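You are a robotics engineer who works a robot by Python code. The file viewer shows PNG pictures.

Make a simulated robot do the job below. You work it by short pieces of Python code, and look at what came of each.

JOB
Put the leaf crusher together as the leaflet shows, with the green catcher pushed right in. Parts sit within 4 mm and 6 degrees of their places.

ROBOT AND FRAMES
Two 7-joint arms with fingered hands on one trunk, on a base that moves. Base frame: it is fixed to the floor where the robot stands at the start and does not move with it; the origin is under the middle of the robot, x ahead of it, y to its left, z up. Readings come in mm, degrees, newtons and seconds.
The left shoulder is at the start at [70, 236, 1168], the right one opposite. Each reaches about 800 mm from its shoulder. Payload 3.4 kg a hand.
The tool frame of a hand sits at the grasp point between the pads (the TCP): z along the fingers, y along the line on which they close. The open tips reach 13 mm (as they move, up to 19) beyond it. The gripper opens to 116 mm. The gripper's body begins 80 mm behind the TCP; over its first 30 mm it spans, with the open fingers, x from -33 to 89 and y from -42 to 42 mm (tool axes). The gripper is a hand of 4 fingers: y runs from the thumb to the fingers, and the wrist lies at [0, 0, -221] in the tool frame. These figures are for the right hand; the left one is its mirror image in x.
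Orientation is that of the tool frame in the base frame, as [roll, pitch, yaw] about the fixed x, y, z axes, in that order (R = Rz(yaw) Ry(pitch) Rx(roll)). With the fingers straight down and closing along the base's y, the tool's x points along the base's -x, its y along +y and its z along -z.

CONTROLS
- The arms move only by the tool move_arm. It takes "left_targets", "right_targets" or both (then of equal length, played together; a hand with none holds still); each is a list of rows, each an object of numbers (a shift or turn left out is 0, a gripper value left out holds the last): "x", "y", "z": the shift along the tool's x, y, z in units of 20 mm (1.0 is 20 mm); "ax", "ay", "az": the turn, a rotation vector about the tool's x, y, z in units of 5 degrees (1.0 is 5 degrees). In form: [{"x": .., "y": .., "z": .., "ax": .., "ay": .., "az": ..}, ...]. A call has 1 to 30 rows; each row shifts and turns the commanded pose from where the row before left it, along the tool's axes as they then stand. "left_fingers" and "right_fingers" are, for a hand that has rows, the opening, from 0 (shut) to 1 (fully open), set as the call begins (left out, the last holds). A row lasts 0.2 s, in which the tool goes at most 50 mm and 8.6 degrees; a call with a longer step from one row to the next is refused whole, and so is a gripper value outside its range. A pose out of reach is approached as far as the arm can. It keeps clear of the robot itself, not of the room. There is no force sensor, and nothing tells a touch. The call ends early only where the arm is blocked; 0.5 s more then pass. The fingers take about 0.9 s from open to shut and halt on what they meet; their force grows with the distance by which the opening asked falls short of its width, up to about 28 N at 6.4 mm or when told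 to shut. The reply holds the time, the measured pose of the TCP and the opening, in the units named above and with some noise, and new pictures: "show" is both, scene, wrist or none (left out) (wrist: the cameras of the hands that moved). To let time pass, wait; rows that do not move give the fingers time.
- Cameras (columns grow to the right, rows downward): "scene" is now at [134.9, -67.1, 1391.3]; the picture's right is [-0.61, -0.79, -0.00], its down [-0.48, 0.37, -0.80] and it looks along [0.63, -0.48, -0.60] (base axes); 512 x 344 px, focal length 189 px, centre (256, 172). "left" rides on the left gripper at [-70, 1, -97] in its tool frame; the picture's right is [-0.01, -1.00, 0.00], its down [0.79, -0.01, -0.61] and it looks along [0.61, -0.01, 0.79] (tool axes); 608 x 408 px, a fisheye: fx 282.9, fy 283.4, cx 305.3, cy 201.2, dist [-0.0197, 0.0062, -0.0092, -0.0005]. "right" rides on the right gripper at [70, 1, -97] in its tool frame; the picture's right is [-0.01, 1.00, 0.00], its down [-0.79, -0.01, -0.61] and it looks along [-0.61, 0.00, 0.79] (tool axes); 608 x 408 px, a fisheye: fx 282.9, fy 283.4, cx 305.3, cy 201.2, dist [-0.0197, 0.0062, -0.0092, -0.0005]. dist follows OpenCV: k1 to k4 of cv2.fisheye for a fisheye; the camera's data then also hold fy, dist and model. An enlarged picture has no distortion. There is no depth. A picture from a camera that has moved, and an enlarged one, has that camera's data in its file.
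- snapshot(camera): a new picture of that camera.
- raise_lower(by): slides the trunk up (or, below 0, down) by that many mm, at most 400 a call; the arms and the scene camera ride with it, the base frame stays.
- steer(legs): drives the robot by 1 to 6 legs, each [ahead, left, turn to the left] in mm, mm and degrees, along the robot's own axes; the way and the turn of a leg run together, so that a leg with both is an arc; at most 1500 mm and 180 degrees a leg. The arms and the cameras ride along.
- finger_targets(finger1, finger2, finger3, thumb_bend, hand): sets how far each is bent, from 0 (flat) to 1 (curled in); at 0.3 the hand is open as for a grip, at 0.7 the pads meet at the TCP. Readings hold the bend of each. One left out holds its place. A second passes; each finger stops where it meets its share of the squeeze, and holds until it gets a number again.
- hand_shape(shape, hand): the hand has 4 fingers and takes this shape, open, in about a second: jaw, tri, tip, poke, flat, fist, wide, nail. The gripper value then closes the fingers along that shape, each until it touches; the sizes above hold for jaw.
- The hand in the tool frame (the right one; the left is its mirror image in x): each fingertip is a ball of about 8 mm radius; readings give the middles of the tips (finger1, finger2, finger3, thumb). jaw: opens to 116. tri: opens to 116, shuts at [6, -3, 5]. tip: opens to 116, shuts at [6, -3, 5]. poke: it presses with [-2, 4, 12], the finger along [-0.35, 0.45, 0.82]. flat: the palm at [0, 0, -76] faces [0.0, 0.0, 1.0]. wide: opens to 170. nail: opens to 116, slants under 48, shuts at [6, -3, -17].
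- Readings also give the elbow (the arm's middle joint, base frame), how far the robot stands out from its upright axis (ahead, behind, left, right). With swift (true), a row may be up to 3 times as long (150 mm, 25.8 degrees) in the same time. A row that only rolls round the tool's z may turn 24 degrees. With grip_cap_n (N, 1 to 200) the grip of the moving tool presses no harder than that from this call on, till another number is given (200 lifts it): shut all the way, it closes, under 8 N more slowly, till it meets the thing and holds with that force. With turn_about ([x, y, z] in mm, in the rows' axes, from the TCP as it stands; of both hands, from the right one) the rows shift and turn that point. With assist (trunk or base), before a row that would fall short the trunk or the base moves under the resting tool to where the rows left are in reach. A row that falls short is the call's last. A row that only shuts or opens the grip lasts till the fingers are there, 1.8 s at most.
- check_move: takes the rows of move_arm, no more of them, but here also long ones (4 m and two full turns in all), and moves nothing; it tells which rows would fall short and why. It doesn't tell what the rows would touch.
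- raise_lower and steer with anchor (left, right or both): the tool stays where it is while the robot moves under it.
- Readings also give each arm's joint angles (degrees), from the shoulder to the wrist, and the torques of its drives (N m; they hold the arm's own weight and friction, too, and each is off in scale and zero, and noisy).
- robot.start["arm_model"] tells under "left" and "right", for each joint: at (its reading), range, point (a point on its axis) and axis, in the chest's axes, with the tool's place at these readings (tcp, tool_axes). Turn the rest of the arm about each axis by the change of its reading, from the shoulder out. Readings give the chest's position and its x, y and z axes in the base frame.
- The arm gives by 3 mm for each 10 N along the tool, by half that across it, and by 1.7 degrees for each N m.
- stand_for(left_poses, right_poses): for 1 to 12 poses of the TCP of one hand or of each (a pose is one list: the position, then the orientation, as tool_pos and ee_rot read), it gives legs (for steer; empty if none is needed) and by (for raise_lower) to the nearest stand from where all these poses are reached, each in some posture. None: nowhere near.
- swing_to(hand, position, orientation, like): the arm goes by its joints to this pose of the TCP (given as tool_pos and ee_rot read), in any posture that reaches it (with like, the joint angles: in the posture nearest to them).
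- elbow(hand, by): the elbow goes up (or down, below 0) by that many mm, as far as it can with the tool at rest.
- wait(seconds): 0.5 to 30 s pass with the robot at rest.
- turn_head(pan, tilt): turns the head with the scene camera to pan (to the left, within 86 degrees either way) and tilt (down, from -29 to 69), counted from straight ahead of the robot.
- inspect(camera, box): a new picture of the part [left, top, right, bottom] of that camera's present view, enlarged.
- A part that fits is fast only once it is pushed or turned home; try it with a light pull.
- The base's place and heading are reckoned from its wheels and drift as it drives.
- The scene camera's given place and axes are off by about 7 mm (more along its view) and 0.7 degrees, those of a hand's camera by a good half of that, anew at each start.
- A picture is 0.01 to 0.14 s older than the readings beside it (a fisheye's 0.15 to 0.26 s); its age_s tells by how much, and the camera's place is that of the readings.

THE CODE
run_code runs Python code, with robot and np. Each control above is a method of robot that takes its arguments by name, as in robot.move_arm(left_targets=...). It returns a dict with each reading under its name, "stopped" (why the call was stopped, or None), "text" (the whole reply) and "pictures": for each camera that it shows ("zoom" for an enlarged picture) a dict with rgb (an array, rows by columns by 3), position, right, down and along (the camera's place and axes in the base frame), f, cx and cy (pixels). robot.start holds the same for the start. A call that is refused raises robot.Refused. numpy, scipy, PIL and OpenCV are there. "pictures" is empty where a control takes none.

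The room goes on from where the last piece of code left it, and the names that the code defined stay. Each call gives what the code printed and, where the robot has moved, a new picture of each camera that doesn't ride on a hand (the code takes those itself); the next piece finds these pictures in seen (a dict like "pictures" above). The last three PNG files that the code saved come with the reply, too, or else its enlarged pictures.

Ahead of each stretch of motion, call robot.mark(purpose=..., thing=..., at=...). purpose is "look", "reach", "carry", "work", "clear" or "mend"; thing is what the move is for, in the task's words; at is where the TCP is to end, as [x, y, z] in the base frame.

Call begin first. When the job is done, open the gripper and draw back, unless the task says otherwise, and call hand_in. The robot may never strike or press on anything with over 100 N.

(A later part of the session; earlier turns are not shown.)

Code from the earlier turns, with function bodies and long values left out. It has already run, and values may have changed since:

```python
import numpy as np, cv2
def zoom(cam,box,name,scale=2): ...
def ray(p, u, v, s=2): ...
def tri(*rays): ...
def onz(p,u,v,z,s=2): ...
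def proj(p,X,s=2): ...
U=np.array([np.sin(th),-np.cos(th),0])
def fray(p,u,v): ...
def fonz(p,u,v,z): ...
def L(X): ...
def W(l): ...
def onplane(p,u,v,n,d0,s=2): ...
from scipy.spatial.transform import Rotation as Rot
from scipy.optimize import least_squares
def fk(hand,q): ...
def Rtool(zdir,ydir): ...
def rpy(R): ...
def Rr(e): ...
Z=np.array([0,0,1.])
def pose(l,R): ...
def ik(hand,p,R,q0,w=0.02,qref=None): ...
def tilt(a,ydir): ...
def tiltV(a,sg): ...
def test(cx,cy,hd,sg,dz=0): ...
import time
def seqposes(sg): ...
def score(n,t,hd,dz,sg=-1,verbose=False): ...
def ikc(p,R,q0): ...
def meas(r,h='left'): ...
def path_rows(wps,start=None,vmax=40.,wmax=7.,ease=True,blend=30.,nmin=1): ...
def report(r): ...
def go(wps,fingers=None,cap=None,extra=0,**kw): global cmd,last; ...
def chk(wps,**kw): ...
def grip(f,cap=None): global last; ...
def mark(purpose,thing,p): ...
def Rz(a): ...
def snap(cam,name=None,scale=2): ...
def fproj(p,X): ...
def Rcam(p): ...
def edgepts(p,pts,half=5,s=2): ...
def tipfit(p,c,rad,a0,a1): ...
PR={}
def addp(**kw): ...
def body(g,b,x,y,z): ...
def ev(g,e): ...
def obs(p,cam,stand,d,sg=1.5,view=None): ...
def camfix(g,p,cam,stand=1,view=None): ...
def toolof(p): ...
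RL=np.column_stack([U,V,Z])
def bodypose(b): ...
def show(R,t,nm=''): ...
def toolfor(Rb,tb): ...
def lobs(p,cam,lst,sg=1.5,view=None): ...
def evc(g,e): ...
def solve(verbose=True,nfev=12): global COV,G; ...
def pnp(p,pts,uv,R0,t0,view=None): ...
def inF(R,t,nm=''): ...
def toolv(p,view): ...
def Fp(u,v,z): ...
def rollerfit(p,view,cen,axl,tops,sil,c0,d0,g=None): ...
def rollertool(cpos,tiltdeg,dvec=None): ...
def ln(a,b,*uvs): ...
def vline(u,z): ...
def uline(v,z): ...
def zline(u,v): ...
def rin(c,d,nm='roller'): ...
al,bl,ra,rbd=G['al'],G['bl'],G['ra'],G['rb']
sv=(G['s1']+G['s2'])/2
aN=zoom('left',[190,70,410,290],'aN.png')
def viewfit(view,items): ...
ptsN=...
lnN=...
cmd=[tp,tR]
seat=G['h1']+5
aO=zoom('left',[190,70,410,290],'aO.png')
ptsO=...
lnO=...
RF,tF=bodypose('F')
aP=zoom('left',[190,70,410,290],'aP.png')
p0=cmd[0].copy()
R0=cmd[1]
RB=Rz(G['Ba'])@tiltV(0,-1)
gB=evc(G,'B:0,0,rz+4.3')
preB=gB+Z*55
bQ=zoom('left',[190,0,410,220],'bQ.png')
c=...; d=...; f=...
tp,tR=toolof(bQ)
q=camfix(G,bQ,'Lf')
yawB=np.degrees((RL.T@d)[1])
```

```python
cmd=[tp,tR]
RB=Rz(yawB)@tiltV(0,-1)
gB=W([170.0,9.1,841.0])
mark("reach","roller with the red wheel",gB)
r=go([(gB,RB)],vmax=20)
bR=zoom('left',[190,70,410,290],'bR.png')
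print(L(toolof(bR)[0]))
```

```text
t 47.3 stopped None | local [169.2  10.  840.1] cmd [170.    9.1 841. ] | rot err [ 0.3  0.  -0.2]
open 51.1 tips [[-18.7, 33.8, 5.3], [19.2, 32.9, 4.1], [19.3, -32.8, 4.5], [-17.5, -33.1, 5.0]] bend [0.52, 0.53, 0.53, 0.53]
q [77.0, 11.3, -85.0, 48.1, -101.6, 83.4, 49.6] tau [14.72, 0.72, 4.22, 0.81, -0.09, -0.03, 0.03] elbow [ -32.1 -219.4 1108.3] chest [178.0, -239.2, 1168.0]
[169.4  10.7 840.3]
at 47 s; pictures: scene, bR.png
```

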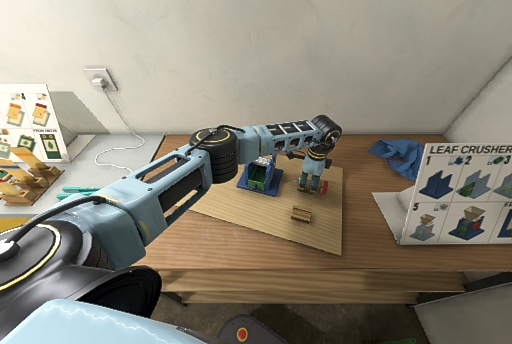

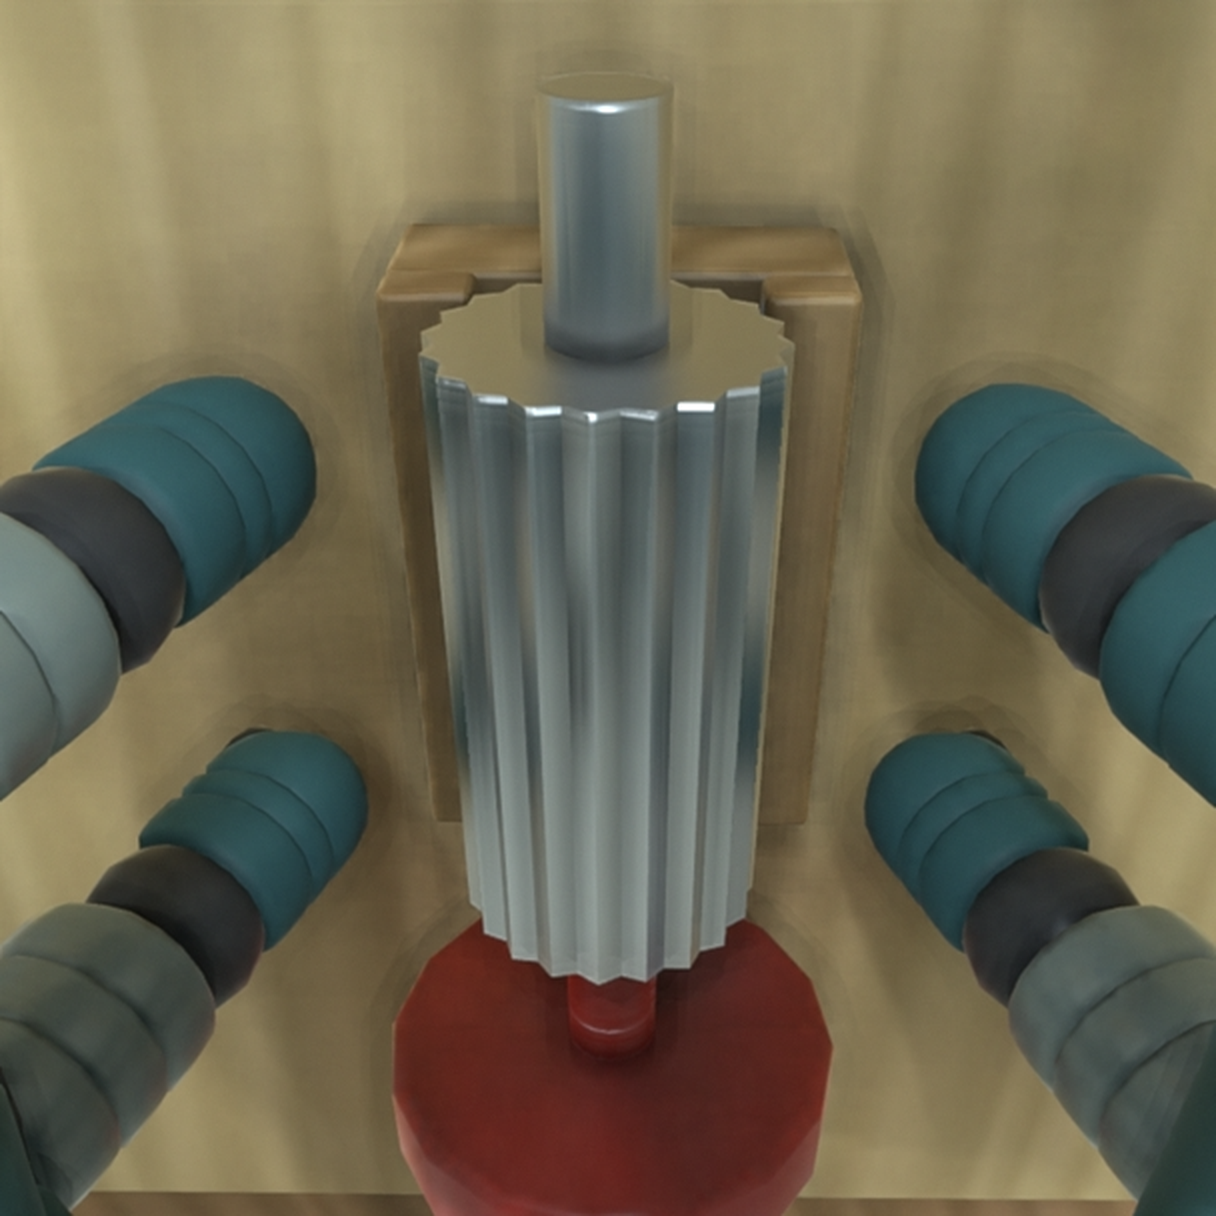

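```python
c,d,f=rollerfit(bR,None,[(-al,(606,88)),(-bl,(607,340))],None,[(-bl,rbd,(592,418)),(bl,rbd,(601,984))],[(ra,(537,110)),(ra,(675,110)),(ra,(543,320)),(ra,(670,320)),(ra,(569,1000)),(ra,(656,1000)),(rbd,(419,365)),(rbd,(793,375)),(rbd,(469,890)),(rbd,(753,880))],evc(G,'B:0,0,rz'),U)
tp,tR=toolof(bR);print(f,'in tool',(tR.T@(c-tp)).round(2).tolist(),(tR.T@d).round(4).tolist(),L(c))
ct=tR.T@(c-tp)
dl=tR@np.array([ct[0]+0.5,ct[1],ct[2]-5.0])
print(RL.T@dl)
rows,end,pts=path_rows([(cmd[0]+dl,cmd[1])],ease=False)
r=robot.move_arm(left_targets=rows+[dict(x=0.)]*3,left_fingers=0,grip_cap_n=22);last=r;cmd=list(end);report(r)
bS=zoom('left',[190,70,410,290],'bS.png')
hS=zoom('left',[60,100,550,400],'hS.png')
```

```text
[-0.6 -0.4  0.2 -0.8  0.7  1.  -0.4  0.5  1.   0.1 -0.1  0.8  1.   0.3
  1.5  0.8] in tool [-0.75, 0.92, 4.93] [1.0, -0.0023, 0.0033] [168.7   9.7 835.4]
[-0.2 -0.9  0.1]
t 49.1 stopped None | local [168.3  10.5 841.2] cmd [169.8   8.2 841.1] | rot err [ 0.1  0.  -0. ]
open 25.7 tips [[-19.2, 19.5, 3.8], [19.5, 19.9, 3.5], [18.7, -18.9, 3.8], [-17.8, -19.6, 4.0]] bend [0.62, 0.62, 0.62, 0.61]
q [77.0, 11.7, -85.0, 48.6, -101.6, 83.3, 49.8] tau [13.38, -0.45, 4.11, 0.65, 0.38, 0.63, -0.04] elbow [ -32.6 -217.1 1106.4] chest [178.4, -239.6, 1168.0]
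at 49 s; pictures: scene, bS.png, hS.png
```

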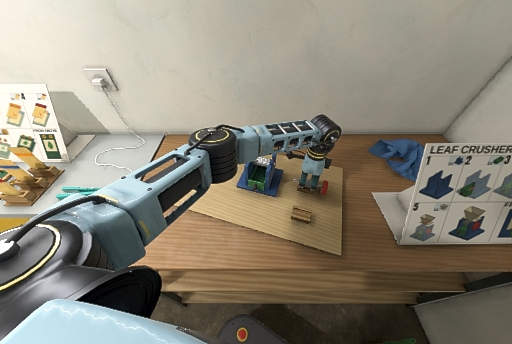

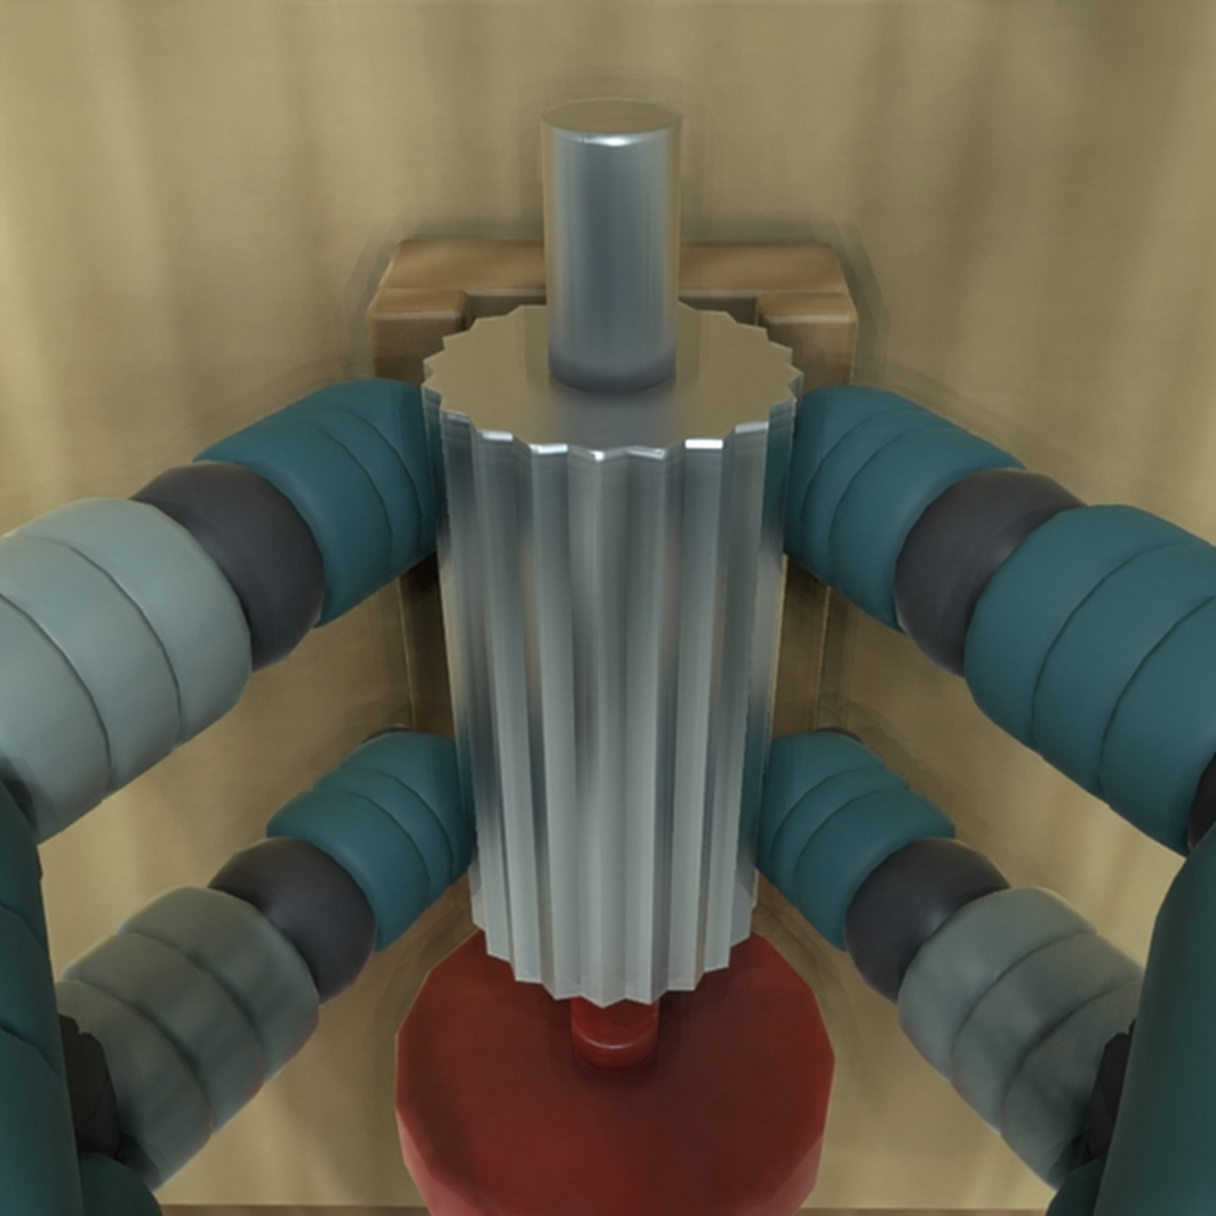

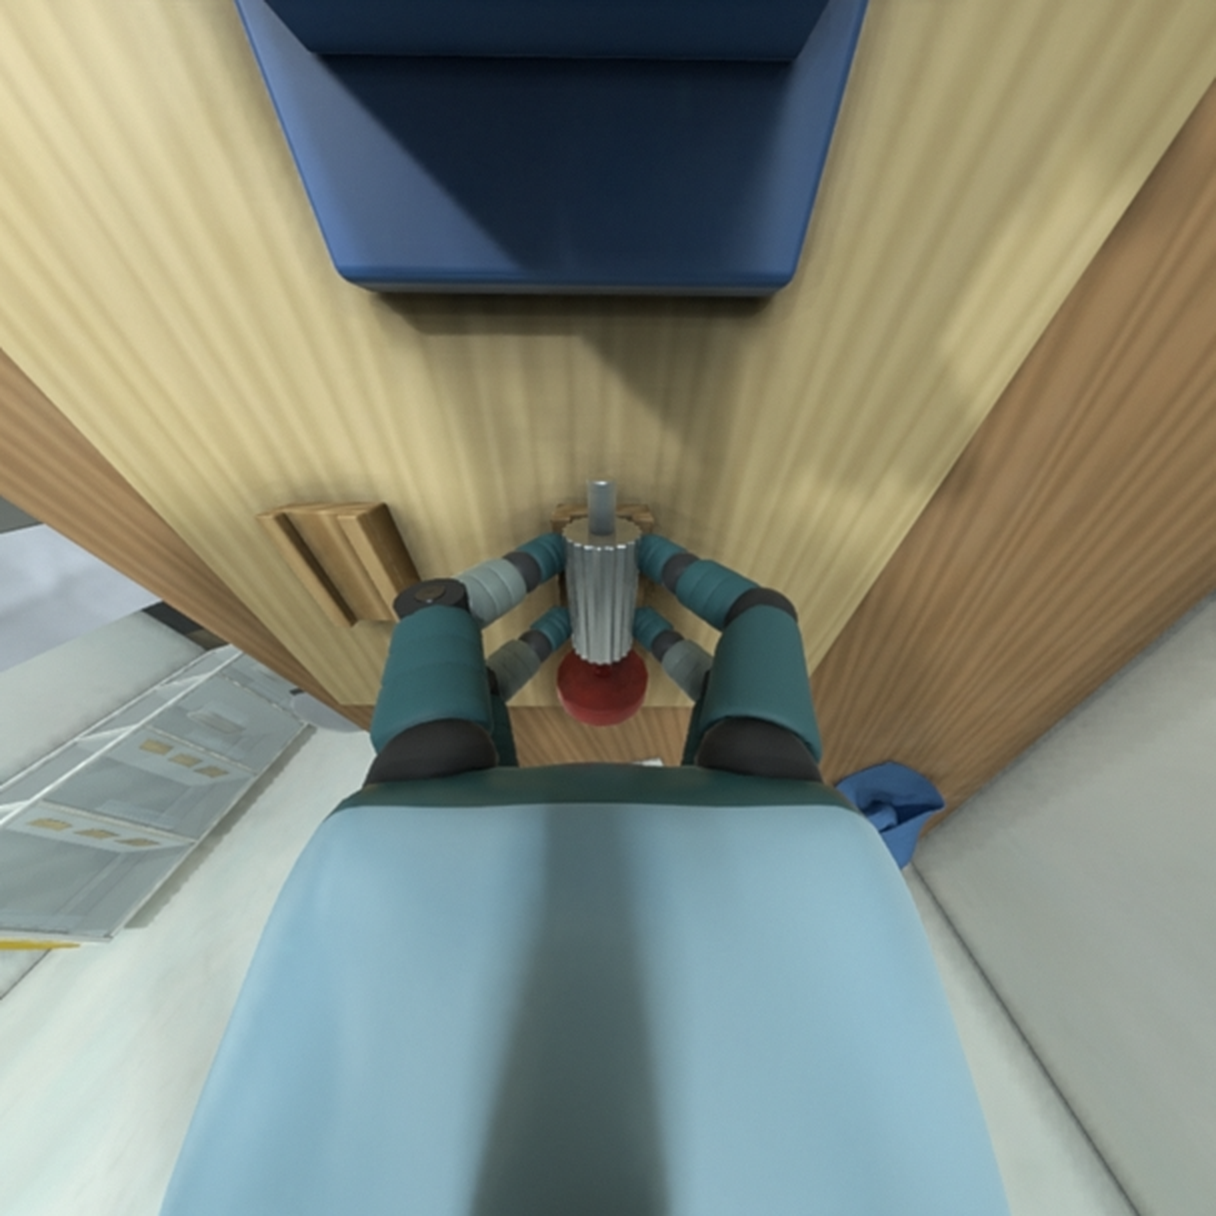

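```python
c,d,f=rollerfit(bS,None,[(-al,(611,117)),(-bl,(612,371))],None,[(-bl,rbd,(598,456)),(bl,rbd,(605,1007))],[(ra,(541,135)),(ra,(681,135)),(ra,(549,350)),(ra,(676,350)),(ra,(572,1020)),(ra,(659,1020)),(rbd,(423,400)),(rbd,(801,400)),(rbd,(472,910)),(rbd,(757,900))],evc(G,'B:0,0,rz'),U)
tp,tR=toolof(bS);cin=tR.T@(c-tp);din=tR.T@d;print(f,'in tool',cin.round(2).tolist(),din.round(4).tolist(),L(c))
def intool(p,uv,x=-19):
    tp,tR=toolof(p);q=camfix(G,p,'Lf');X=onplane(q,*uv,tR[:,0],tp@tR[:,0]+x);return tR.T@(X-tp)
print('distal',intool(bS,(225,568)),intool(bS,(995,573)))
print('mid',intool(hS,(432,595),-29),intool(hS,(762,612)),'knuckle',intool(hS,(437,755)),intool(hS,(757,755)))
print('finger outline',[intool(bS,uv) for uv in [(200,457),(320,625),(130,497),(250,672),(0,540),(40,840)]])
```

```text
[ 0.1  0.9  0.3 -2.6  0.7  1.2 -0.2 -0.4 -0.5  0.1  0.2  0.7  0.2  0.4
  1.5  0.8] in tool [0.52, 0.5, 2.71] [0.9997, -0.0014, 0.0239] [168.3  10.2 838.8]
distal [-19.   29.3 -12.1] [-19.  -28.5 -11.9]
mid [-29.   43.4 -40.7] [-19.  -47.8 -33.9] knuckle [-19.   28.8 -76.2] [-19.  -28.7 -75.9]
finger outline [array([-19. ,  36. ,   6.4]), array([-19. ,  20.8, -19.9]), array([-19. ,  39.8,  -1. ]), array([-19. ,  24.4, -25.7]), array([-19. ,  47.6,  -8.2]), array([-19. ,  32.4, -42.7])]
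at 49 s; pictures: none, as the robot has not moved
```

```python
din_nom=din.copy()
w0=(cmd[0]+Z*35,cmd[1])
w1=rollertool(W([150,-5,935]),14)
w2=rollertool(Fp(75,-sv,152),36)
w3=rollertool(Fp(0,-sv,143),50)
w4=rollertool(Fp(0,-sv,seat),50)
w5=(w4[0]-w4[1][:,2]*55,w4[1])
e,pts=chk([w0,w1,w2,w3],vmax=30);print(np.array(pts))
e,pts=chk([w0,w1,w2,w3,w4,w5],vmax=36)
```

```text
12 rows every row is in reach
left fingertips at the last pose, as now bent (base frame): [[727.0, -451.0, 936.0], [703.0, -480.0, 937.0], [723.0, -496.0, 967.0], [746.0, -467.0, 966.0]]
[[169.8   8.2 853.1]
 [169.8   8.2 875.3]
 [165.7   4.8 903.2]
 [155.7  -2.  928.8]
 [143.3  -7.3 942.9]
 [124.  -12.2 953. ]
 [100.1 -16.5 960.5]
 [ 75.2 -19.3 963.7]
 [ 50.7 -20.5 963.2]
 [ 24.6 -21.3 960.4]
 [  5.5 -21.6 956.6]
 [ -2.9 -21.6 954.4]]
14 rows every row is in reach
left fingertips at the last pose, as now bent (base frame): [[695.0, -424.0, 910.0], [671.0, -454.0, 910.0], [691.0, -469.0, 940.0], [714.0, -440.0, 940.0]]
at 49 s; pictures: scene
```

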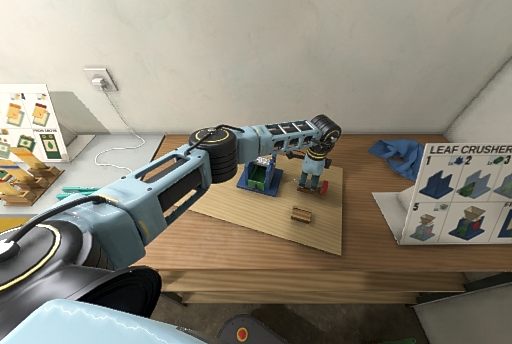

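```python
mark("carry","roller with the red wheel",w4[0])
r=go([w0,w1,w2,w3],vmax=30)
bT=zoom('left',[190,70,410,290],'bT.png')
bT2=zoom('left',[130,0,520,330],'bT2.png')
s19=zoom('scene',[235,135,295,200],'s19.png')
print(L(toolof(bT)[0]))
```

```text
t 52.8 stopped None | local [ -3.2 -19.  955.7] cmd [ -2.9 -21.6 954.4] | rot err [ 0.2 -0.1 -0.1]
open 26.2 tips [[-19.2, 19.5, 3.8], [19.5, 19.9, 3.5], [18.7, -18.9, 3.8], [-18.0, -18.1, 2.8]] bend [0.62, 0.62, 0.63, 0.61]
q [81.3, 69.3, -94.4, 129.1, -151.2, 71.0, 85.0] tau [8.81, 1.1, 6.78, 0.55, -0.95, -0.1, -0.02] elbow [-279.9 -320.  1147. ] chest [179.1, -235.6, 1168.4]
[ -4.6 -20.9 956.2]
at 53 s; pictures: scene, bT.png, bT2.png, s19.png
```

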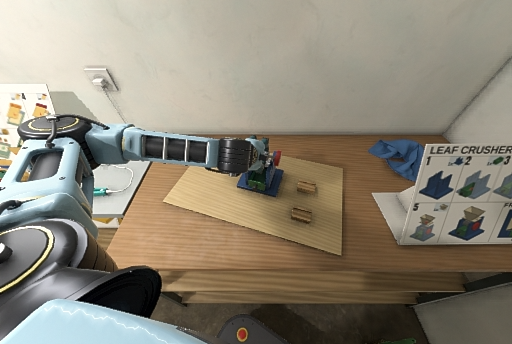

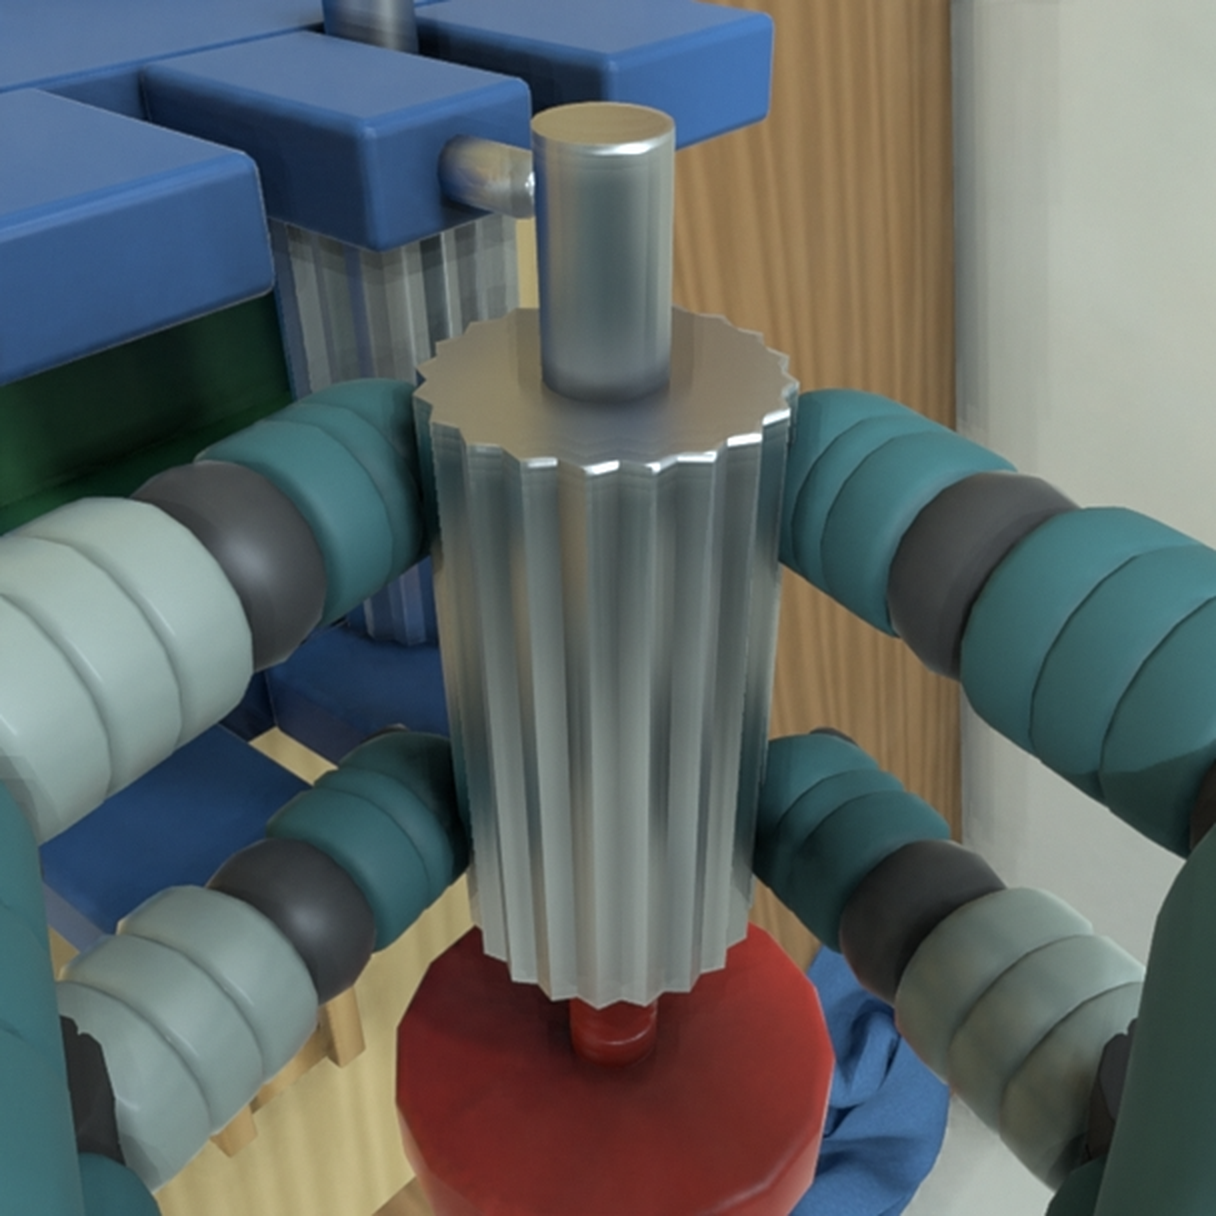

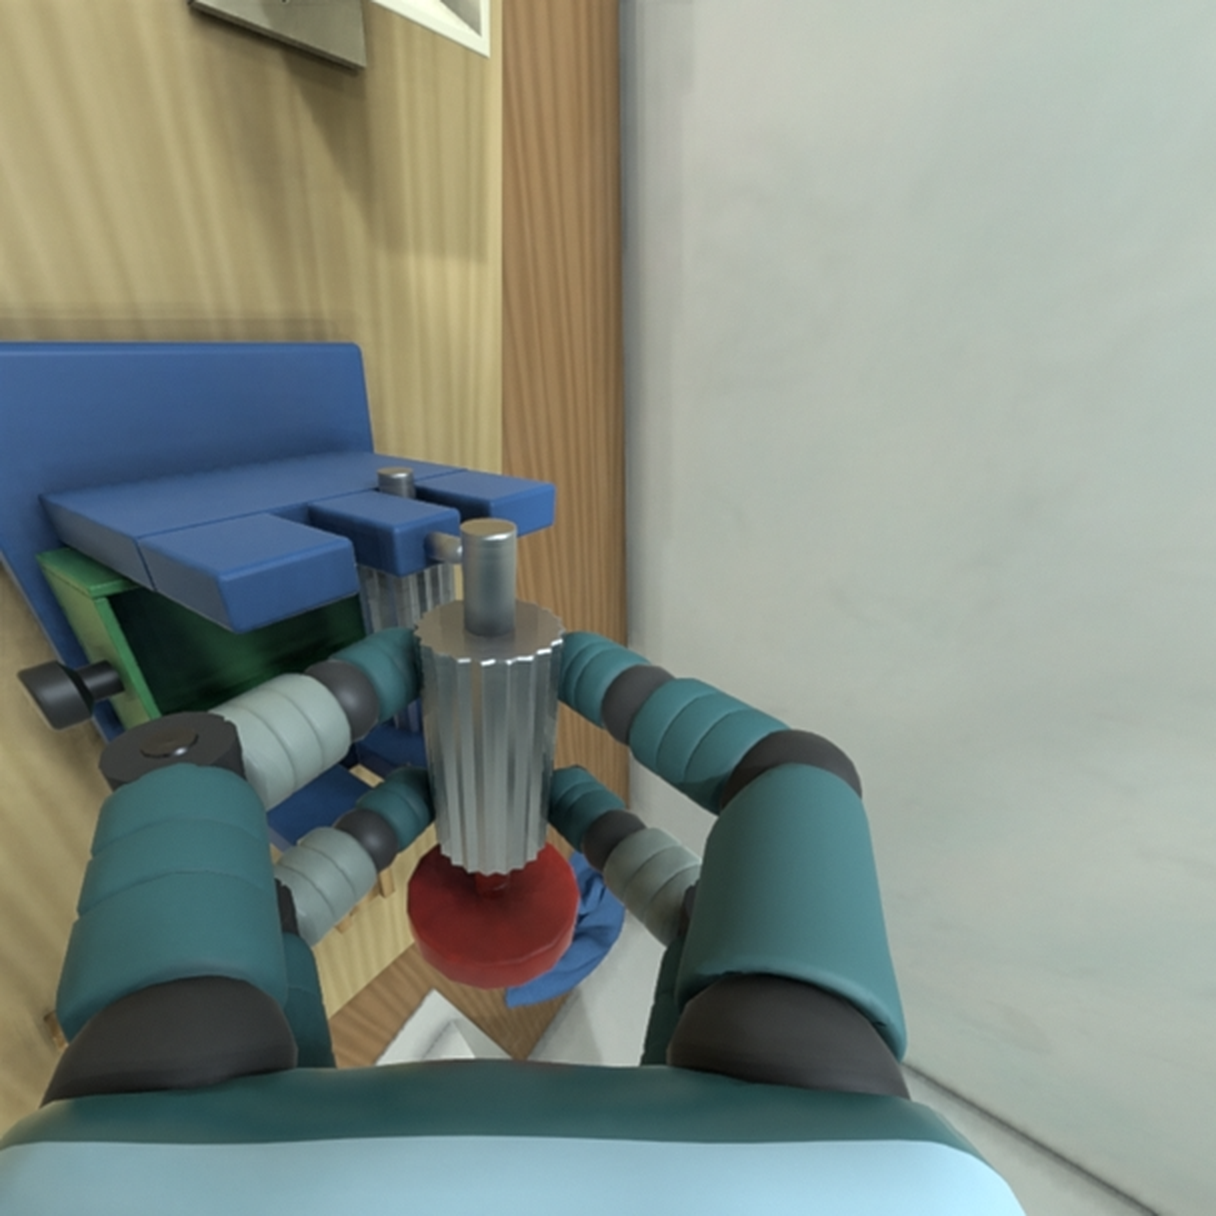

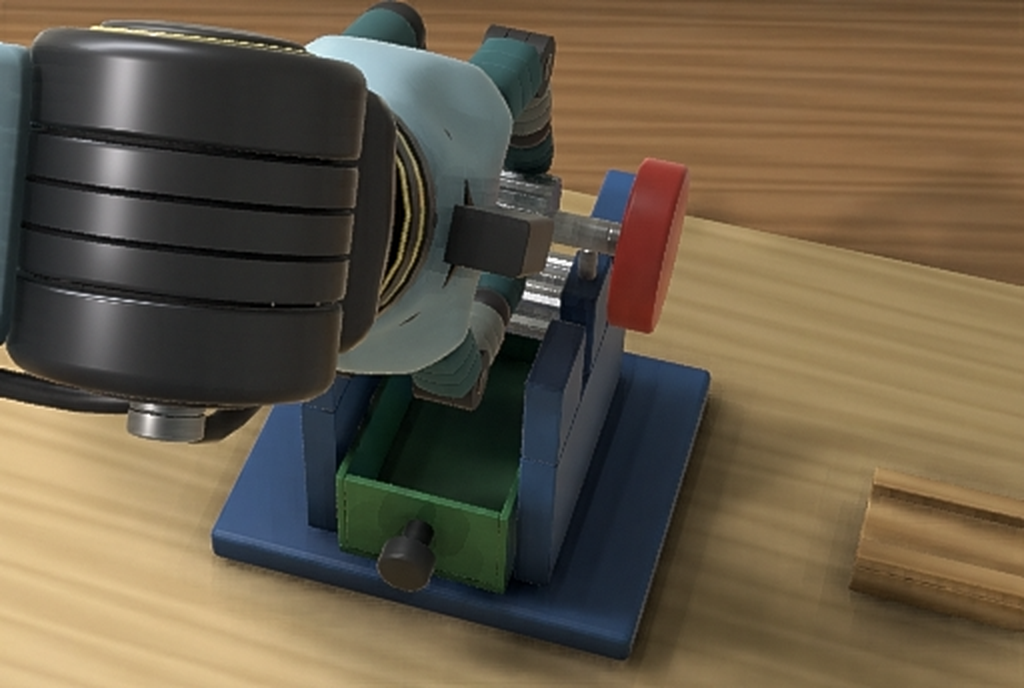

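```python
def newview(view):
    for i in range(3): PR[f'{view}{i}']=[0,1.1];PR[f'{view}r{i}']=[0,.12]
newview('w_T');newview('w_N');newview('w_O')
obs(aN,'Lf',1,ptsN,2.5,view='w_N');lobs(aN,'Lf',lnN,2,view='w_N')
ptsO.pop('F:-(wi+wo)/2,0,hp',None)
obs(aO,'Lf',1,ptsO,3,view='w_O');lobs(aO,'Lf',[l for l in lnO if 's1' not in l[0] or '-s1' in l[0]],3,view='w_O')
obs(bT,'Lf',1,{'F:-wo+.4,-s1+.4,h2-.4':(367,126),'F:-wi-.4,-s1+.4,h2-.4':(381,251),'F:-wo+.4,s1-.4,h2-.4':(526,82),'F:-wo+.3,-s1+.3,h1':(140,69),'F:-wo+.3,s1-.3,h1':(318,29),'F:-wo+.4,-s2-.4,h2-.4':(254,157),'F:-wi-.4,-s2-.4,h2-.4':(273,289),'F:-wo+.3,-s2-.3,h1':(35,87),'F:-wo+.4,s2+.4,h2-.4':(608,63),'F:-wo+.4,wc-.4,h2-.4':(771,15),'F:-wi-.4,wc-.4,h2-.4':(769,118),'F:wo-.3,-s1+.3,h1':(275,727)},2.5,view='w_T')
lobs(bT,'Lf',ln(*vline('-wi-.2','h2-.2'),(10,385),(250,302),(480,219),(720,136))+ln(*zline('wi+.2','-s2-.2'),(230,733),(300,780)),2,view='w_T')
obs(bT2,'Lf',1,{'F:-wo+.4,-wc+.4,h2-.4':(221,576),'F:-wi-.4,-wc+.4,h2-.4':(238,632),'F:-wo+.3,-wc+.3,h1':(137,541),'F:-wi-.3,-wc+.3,h1':(154,591),'F:-wo+.3,-wc+.3,pt':(40,496),'F:-pa+.4,pb-.4,pt-.4':(359,345),'F:-wo+.3,wc-.3,h1':(463,469),'H:hw,hd,hh':(489,57)},1.5,view='w_T')
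t0=time.time();solve();print(time.time()-t0)
al,bl,ra,rbd=G['al'],G['bl'],G['ra'],G['rb'];sv=(G['s1']+G['s2'])/2;seat=G['h1']+5
ROLL_T=dict(cen=[(-al,(603,122)),(-bl,(606,380))],tops=[(-bl,rbd,(600,468)),(bl,rbd,(600,1008))],sil=[(ra,(531,140)),(ra,(676,140)),(ra,(541,355)),(ra,(671,355)),(ra,(570,1020)),(ra,(658,1020)),(rbd,(413,405)),(rbd,(798,405)),(rbd,(471,910)),(rbd,(754,900))])
c,d,f=rollerfit(bT,'w_T',ROLL_T['cen'],None,ROLL_T['tops'],ROLL_T['sil'],Fp(0,-16,143),U)
rin(c,d);print(f)
tp,tR=toolv(bT,'w_T');cin=tR.T@(c-tp);din=tR.T@d;print(cin.round(2).tolist(),din.round(4).tolist())
s20=zoom('scene',[260,143,286,169],'s20.png')
q=camfix(G,s20,'S');print([proj(q,X) for X in (c+d*bl,c+d*54.3,evc(G,'F:(wi+wo)/2,0,hp'),evc(G,'F:wo,-s2,h2'),evc(G,'F:wi,-s2,h2'))])
```

```text
big Rr None F:-wi,bv,pt (633, 672) [4.7 5.1]
big Rr None C:cw,-cl,ch (866, 399) [-5.8 -2.5]
big Lf w_N F:-(wi+wo)/2,0,hp (394, 303) [1.1 7.1]
big Lf w_T F:-wo+.3,s1-.3,h1 (318, 29) [-15.    3.9]
big Lf w_T F:-wi-.3,-wc+.3,h1 (154, 591) [4.4 0.3]
big Lf w_T F:-wo+.3,wc-.3,h1 (463, 469) [7.1 1.7]
lines [ 1.2  0.7 -0.8 -0.3 -1.  -0.8  0.6  0.9 -0.4  0.4  1.8 -2.3  0.7 -0.2
 -0.3  0.  -0.7  1.1  1.4 -0.2 -0.4  0.7  1.   0.1 -1.6 -1.1  1.   1.1
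 -0.  -0.  -0.9 -0.6  0.4  0.3 -1.4  0.4 -0.3  0.  -0.7 -0.5  0.  -0.1
  1.5  1.1 -0.   0.4 -0.6  0.2 -1.3 -0.9  1.   0.2  0.2  0.3 -0.2  0.4
  0.4  0.3  0.5  0.1 -0.2  0.7  0.4  0.3 -0.1  1.3  0.1 -0.2  1.   1.2
  1.   0.3 -0.1 -0.3 -0.3 -0.8 -0.3 -0.6 -0.1 -1.3  1.   0.5 -0.1  0.1
  0.8  1.3  0.2  0.3 -0.3 -1.2 -1.  -0.7  0.8 -0.4 -1.  -0.1 -0.7 -0.3
 -0.4  0.   0.8  0.5 -1.2 -0.3  1.7  2.6  0.1  0.7 -0.2  0.4  1.4  1.
 -1.5 -1.2 -0.9 -0.3 -0.5  0.8  0.5  0.5  0.6  0.3 -0.1  0.1 -0.9  0.1
 -0.4 -0.1  0.9 -0.1  0.1  0.  -0.4  0.1  0.4  0.8  1.  -1.1 -0.9 -0.8
 -0.6 -0.5 -0.  -0.1  0.1  0.5  0.4  0.5 -0.3 -0.1 -0.4  0.   0.9  0.9
 -0.2 -0.1 -0.2 -0.9  1.3  1.6  0.2  0.4  0.7  1.3]
tips [ 0.2 -0.9  0.8  0.9  0.9  0.7  0.7 -0.7]
St0 3.69±1.66; Sr0 -0.09±0.10; St1 -1.22±1.45; Sr1 -0.54±0.14; St2 10.93±1.86; Sr2 -0.20±0.10; Rrt0 2.44±1.44; Rrr0 0.07±0.08; Rrt1 2.94±1.18; Rrr1 0.21±0.12; Rrt2 2.54±1.36; Rrr2 -0.34±0.13; Lft0 2.56±0.23; Lfr0 -0.15±0.06; Lft1 1.40±0.24; Lfr1 -0.07±0.07; Lft2 -3.60±0.43; Lfr2 -0.05±0.09; ox 0.85±1.32; oy -2.81±1.53; oa 0.02±0.12; zm 809.47±0.78; Fu -2.63±0.39; Fv -3.41±0.36; Fa 1.17±0.10; pa 74.25±0.22; pb 64.15±0.21; pt 13.43±0.34; wi 31.31±0.09; wo 42.74±0.12; wc 51.67±0.15; h1 76.55±0.38; h2 111.07±0.43; s1 10.72±0.07; s2 22.08±0.08; hp 122.34±0.48; bv 45.91±1.17; bh 58.68±0.57; Cu -220.82±0.61; Cv -77.87±0.57; Ca -8.46±0.13; cw 29.22±0.11; cl 51.63±0.19; ch 39.87±0.33; Hu -194.18±0.69; Hv 52.53±0.85; Ha 1.06±0.20; hw 52.98±0.25; hd 29.45±0.23; hh 53.83±0.58; hpw 46.82±0.27; hpd 27.85±0.32; hpt 3.53±0.63; hho 36.94±0.44; Au 170.03±0.68; Av -110.49±0.48; Aa 1.27±0.13; Bu 167.36±0.71; Bv 9.98±0.58; Ba 1.15±0.34; rz 27.95±0.49; al 48.18±0.18; bl 29.65±0.15; Du -1.29±0.41; Dv -52.38±0.41; Da 1.08±0.20; Eu -1.69±0.42; Ev -10.39±0.41; Ea 1.26±0.20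; ra 4.97±0.10; rb 14.93±0.10
{'w_b2': [np.float64(0.1), np.float64(-0.1), np.float64(-0.3)], 'w_c3': [np.float64(-0.3), np.float64(0.1), np.float64(0.4)], 'w_A': [np.float64(1.4), np.float64(0.3), np.float64(0.4)], 'w_B': [np.float64(0.2), np.float64(2.0), np.float64(1.5)], 'w_D': [np.float64(1.7), np.float64(-0.4), np.float64(-1.0)], 'w_E': [np.float64(0.5), np.float64(1.0), np.float64(-0.4)], 'w_F': [np.float64(1.7), np.float64(-0.8), np.float64(-0.5)], 'w_G': [np.float64(0.3), np.float64(-0.8), np.float64(-0.8)], 'w_I': [np.float64(-0.8), np.float64(0.2), np.float64(0.0)], 'w_s11': [np.float64(0.1), np.float64(0.1), np.float64(0.0)], 'w_M': [np.float64(-0.4), np.float64(-0.4), np.float64(1.1)], 'w_T': [np.float64(-0.4), np.float64(-0.1), np.float64(-0.8)], 'w_N': [np.float64(0.4), np.float64(0.2), np.float64(-1.3)], 'w_O': [np.float64(-0.9), np.float64(0.2), np.float64(-0.8)]}
15.178534507751465
roller in frame [-1.82, -16.52, 144.05] yaw 1.2 pitch -1.05 | slot v 16.4 seat z 81.55
[ 0.1  1.5  0.2 -5.2  2.2  1.7  0.4  0.9  0.2  0.5  1.3  1.5  1.4  1.
  0.1  0. ]
[0.38, 0.88, 1.99] [0.9988, -0.0039, 0.0496]
[array([390.5, 351.5]), array([589.3, 394. ]), array([487., 408.]), array([481.3, 600.1]), array([392.7, 580.1])]
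at 53 s; pictures: s20.png
```

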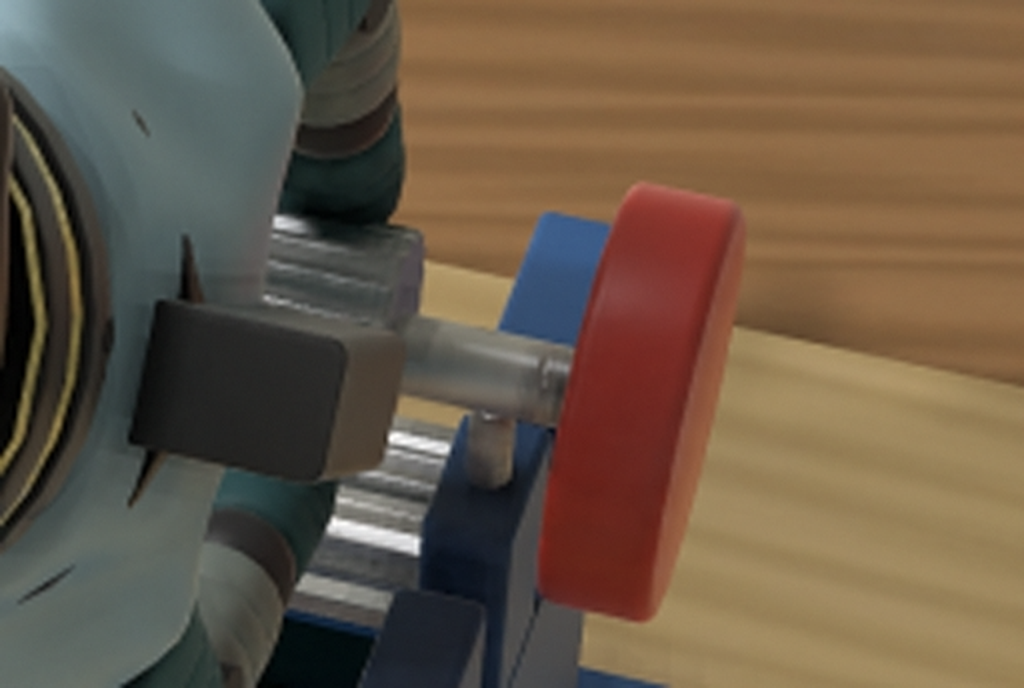

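```python
e1=zoom('left',[250,75,350,175],'e1.png')
e2=zoom('left',[250,205,350,305],'e2.png')
```

```text
at 53 s; pictures: e1.png, e2.png
```

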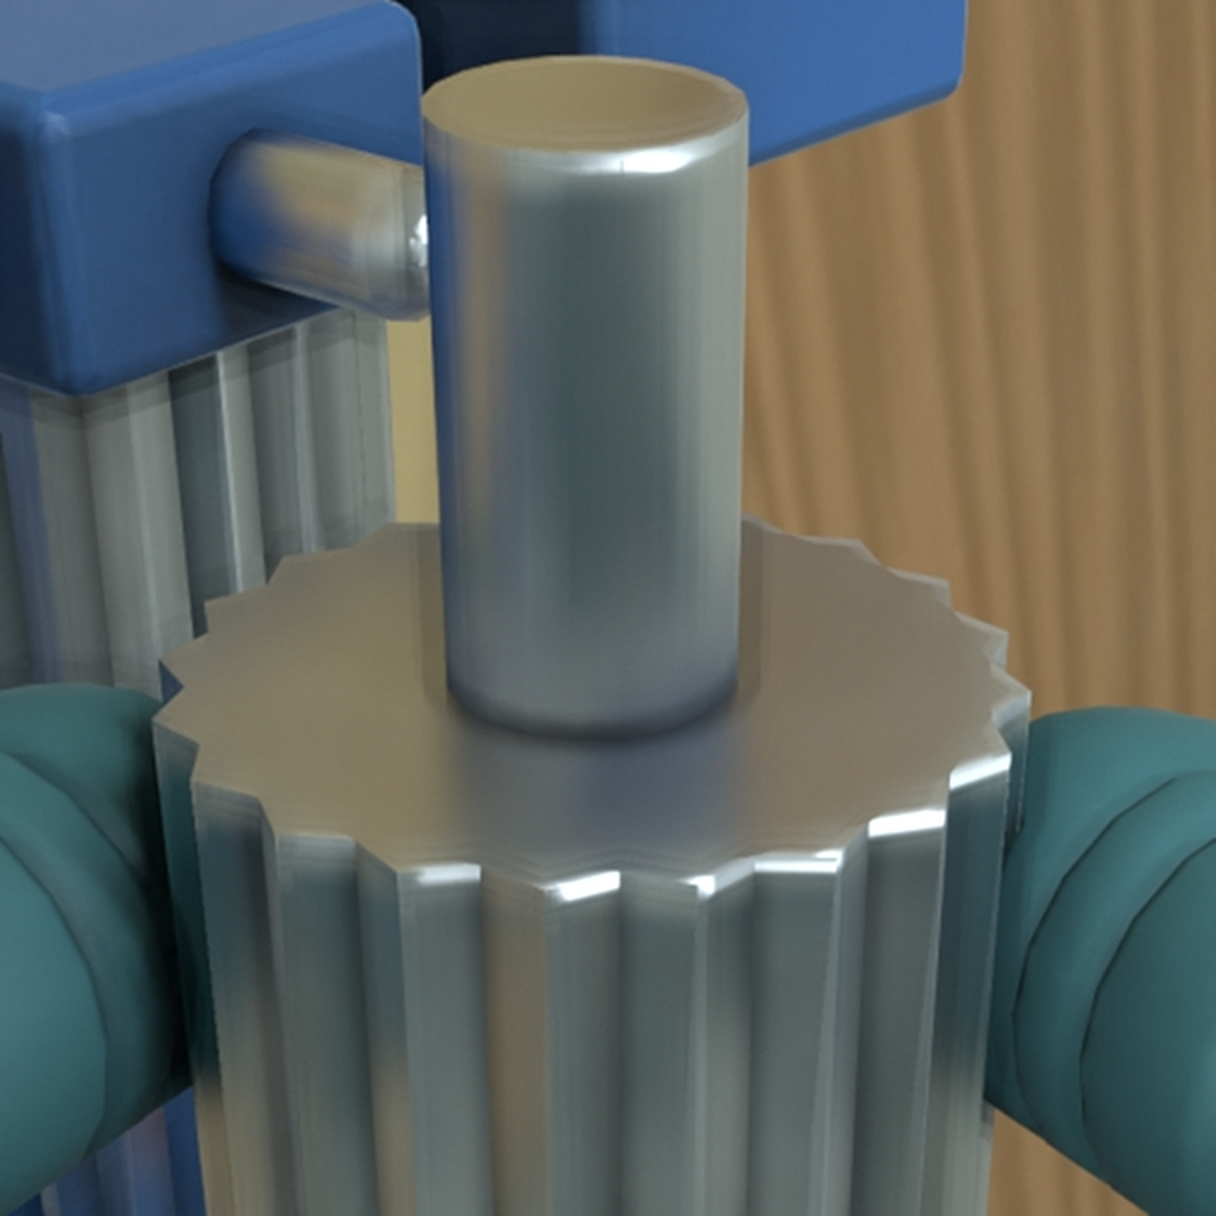

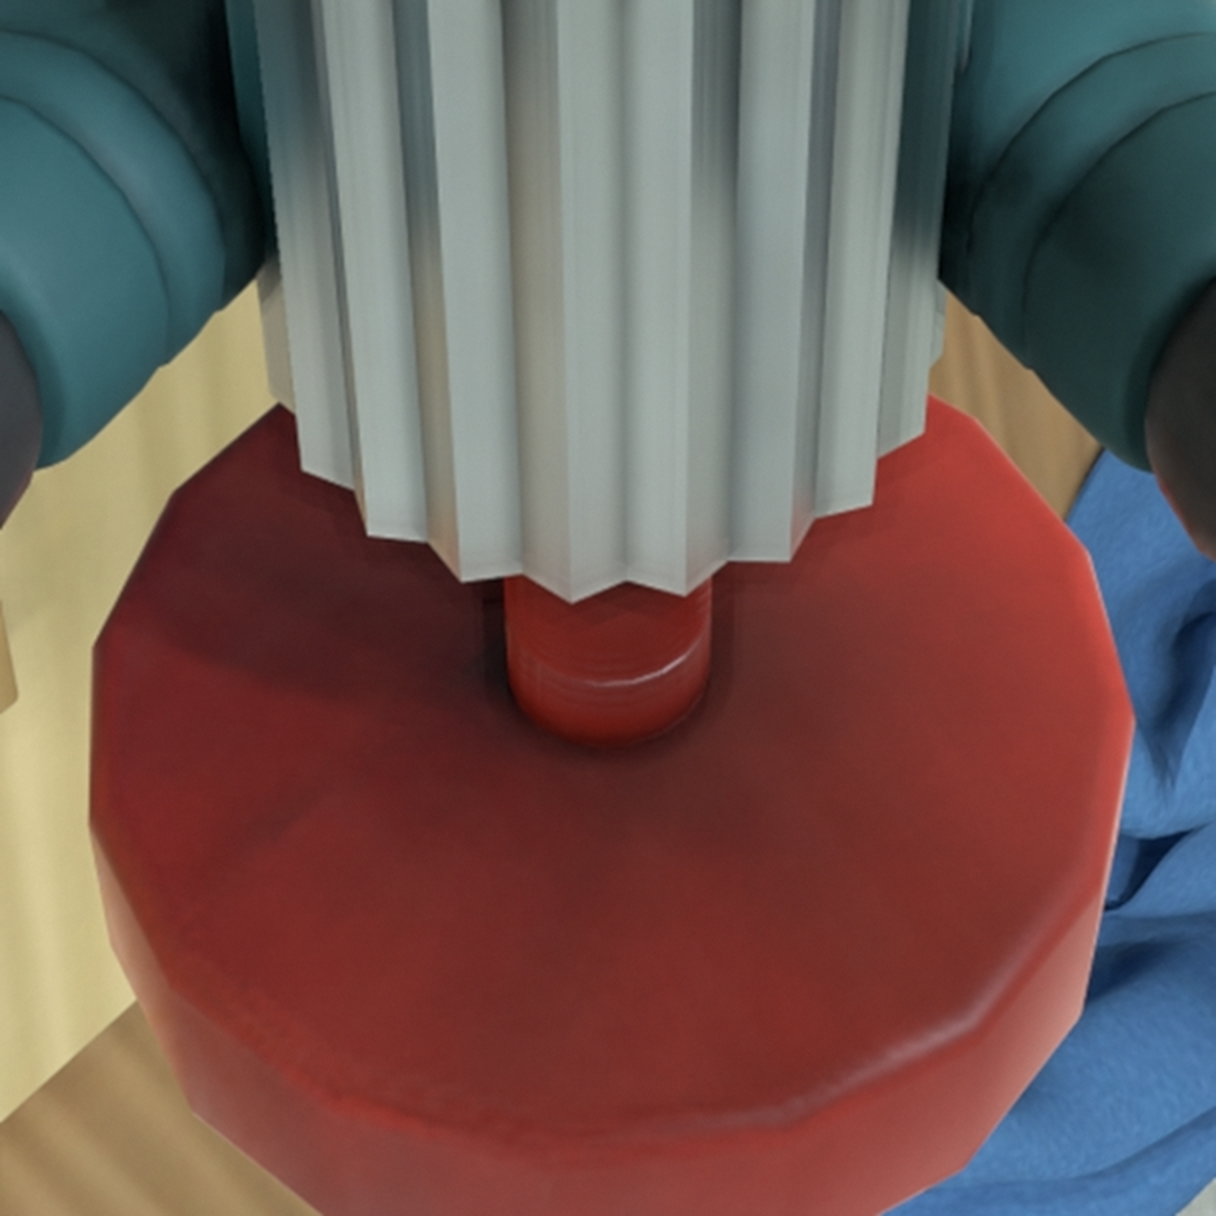

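```python
def teethfit(view,pn,near,pf,far,endc,c0,fixed=None):
    qn=camfix(G,pn,'Lf',1,view);qf=camfix(G,pf,'Lf',1,view)
    tp,tR=toolv(pn,view)
    def get(x): return c0+x[:3],tR@Rot.from_rotvec([0,x[3],x[4]]).as_matrix()
    def res(x):
        c,R=get(x);out=[];r_=x[6]
        def P_(k,s):
            a=x[5]+np.radians(18*k);return c+R@np.array([s,-r_*np.sin(a),-r_*np.cos(a)])
        for k,uv in near.items(): out+=list(proj(qn,P_(k,-bl))-uv)
        for k,uv in far.items(): out+=list(proj(qf,P_(k,bl))-uv)
        out+=list(proj(qn,c-R[:,0]*x[7])-endc)
        return np.array(out)
    s=least_squares(res,np.array([0,0,0,0,0,0,14.9,48.2]),x_scale=[1,1,1,.01,.01,.01,1,1],loss='soft_l1',f_scale=3);c,R=get(s.x)
    print('rb,al',s.x[6:].round(2).tolist(),'rms',s.fun.std().round(2),s.fun.round(0))
    return c,R[:,0]
near=dict(zip(range(-8,10),[(390,520),(282,555),(204,603),(159,662),(154,722),(192,782),(278,833),(400,870),(548,890),(700,884),(835,857),(946,812),(1011,755),(1032,692),(1008,631),(949,579),(861,540),(757,517)]))
far=dict(zip(range(-4,6),[(269,390),(302,469),(367,534),(462,582),(572,603),(686,597),(791,562),(873,504),(925,432),(943,354)]))
c,d=teethfit('w_T',e1,near,e2,far,(585,104),c)
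rin(c,d);tp,tR=toolv(bT,'w_T');cin=tR.T@(c-tp);din=tR.T@d;print(cin.round(2).tolist(),din.round(4).tolist())
q=camfix(G,s20,'S');print([proj(q,X) for X in (c+d*bl,c+d*48,c+d*54.3,evc(G,'F:(wi+wo)/2,0,hp'),evc(G,'F:wo,-s2,h2'),evc(G,'F:wi,-s2,h2'))])
```

```text
rb,al [15.09, 48.25] rms 1.71 [-2.  4.  3.  2.  2. -0.  0. -3. -1. -2. -0. -1. -2.  1. -1.  2. -2.  0.
 -0.  1.  4. -0.  0. -1.  1. -2.  1. -0.  2.  2.  1.  2. -1.  1. -6. -3.
  1.  3.  1.  0.  1.  1. -0. -1. -0. -1.  0. -2. -1. -1. -1.  0. -1.  0.
 -0.  0.  1. -0.]
roller in frame [-1.58, -16.17, 143.73] yaw 1.02 pitch -0.9 | slot v 16.4 seat z 81.55
[0.61, 0.9, 2.47] [0.999, -0.0038, 0.0455]
[array([392.9, 352. ]), array([540.5, 383.6]), array([591.6, 394.5]), array([487., 408.]), array([481.3, 600.1]), array([392.7, 580.1])]
at 53 s; pictures: none, as the robot has not moved
```

```python
cmd=[tp,tR]
r=go([rollertool(Fp(0,-sv,137),50),rollertool(Fp(0,-sv,120),50)],vmax=6)
bU=zoom('left',[190,70,410,290],'bU.png')
bU2=zoom('left',[130,0,520,330],'bU2.png')
s21=zoom('scene',[260,143,286,169],'s21.png')
print(L(toolof(bU)[0]))
```

```text
t 54.5 stopped None | local [ -2.3 -19.1 931.9] cmd [ -3.  -21.1 931.7] | rot err [-0.2 -0.1  0.1]
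open 25.6 tips [[-19.2, 19.5, 3.8], [19.5, 19.9, 3.5], [18.7, -18.9, 3.8], [-18.8, -18.1, 3.8]] bend [0.62, 0.62, 0.63, 0.61]
q [78.0, 69.0, -95.7, 127.7, -155.5, 67.7, 87.1] tau [8.92, 1.29, 6.54, 0.54, -1.02, -0.03, 0.03] elbow [-275.4 -319.1 1138. ] chest [179.1, -235.6, 1168.4]
[ -2.9 -21.3 932.4]
at 54 s; pictures: scene, bU.png, bU2.png, s21.png
```

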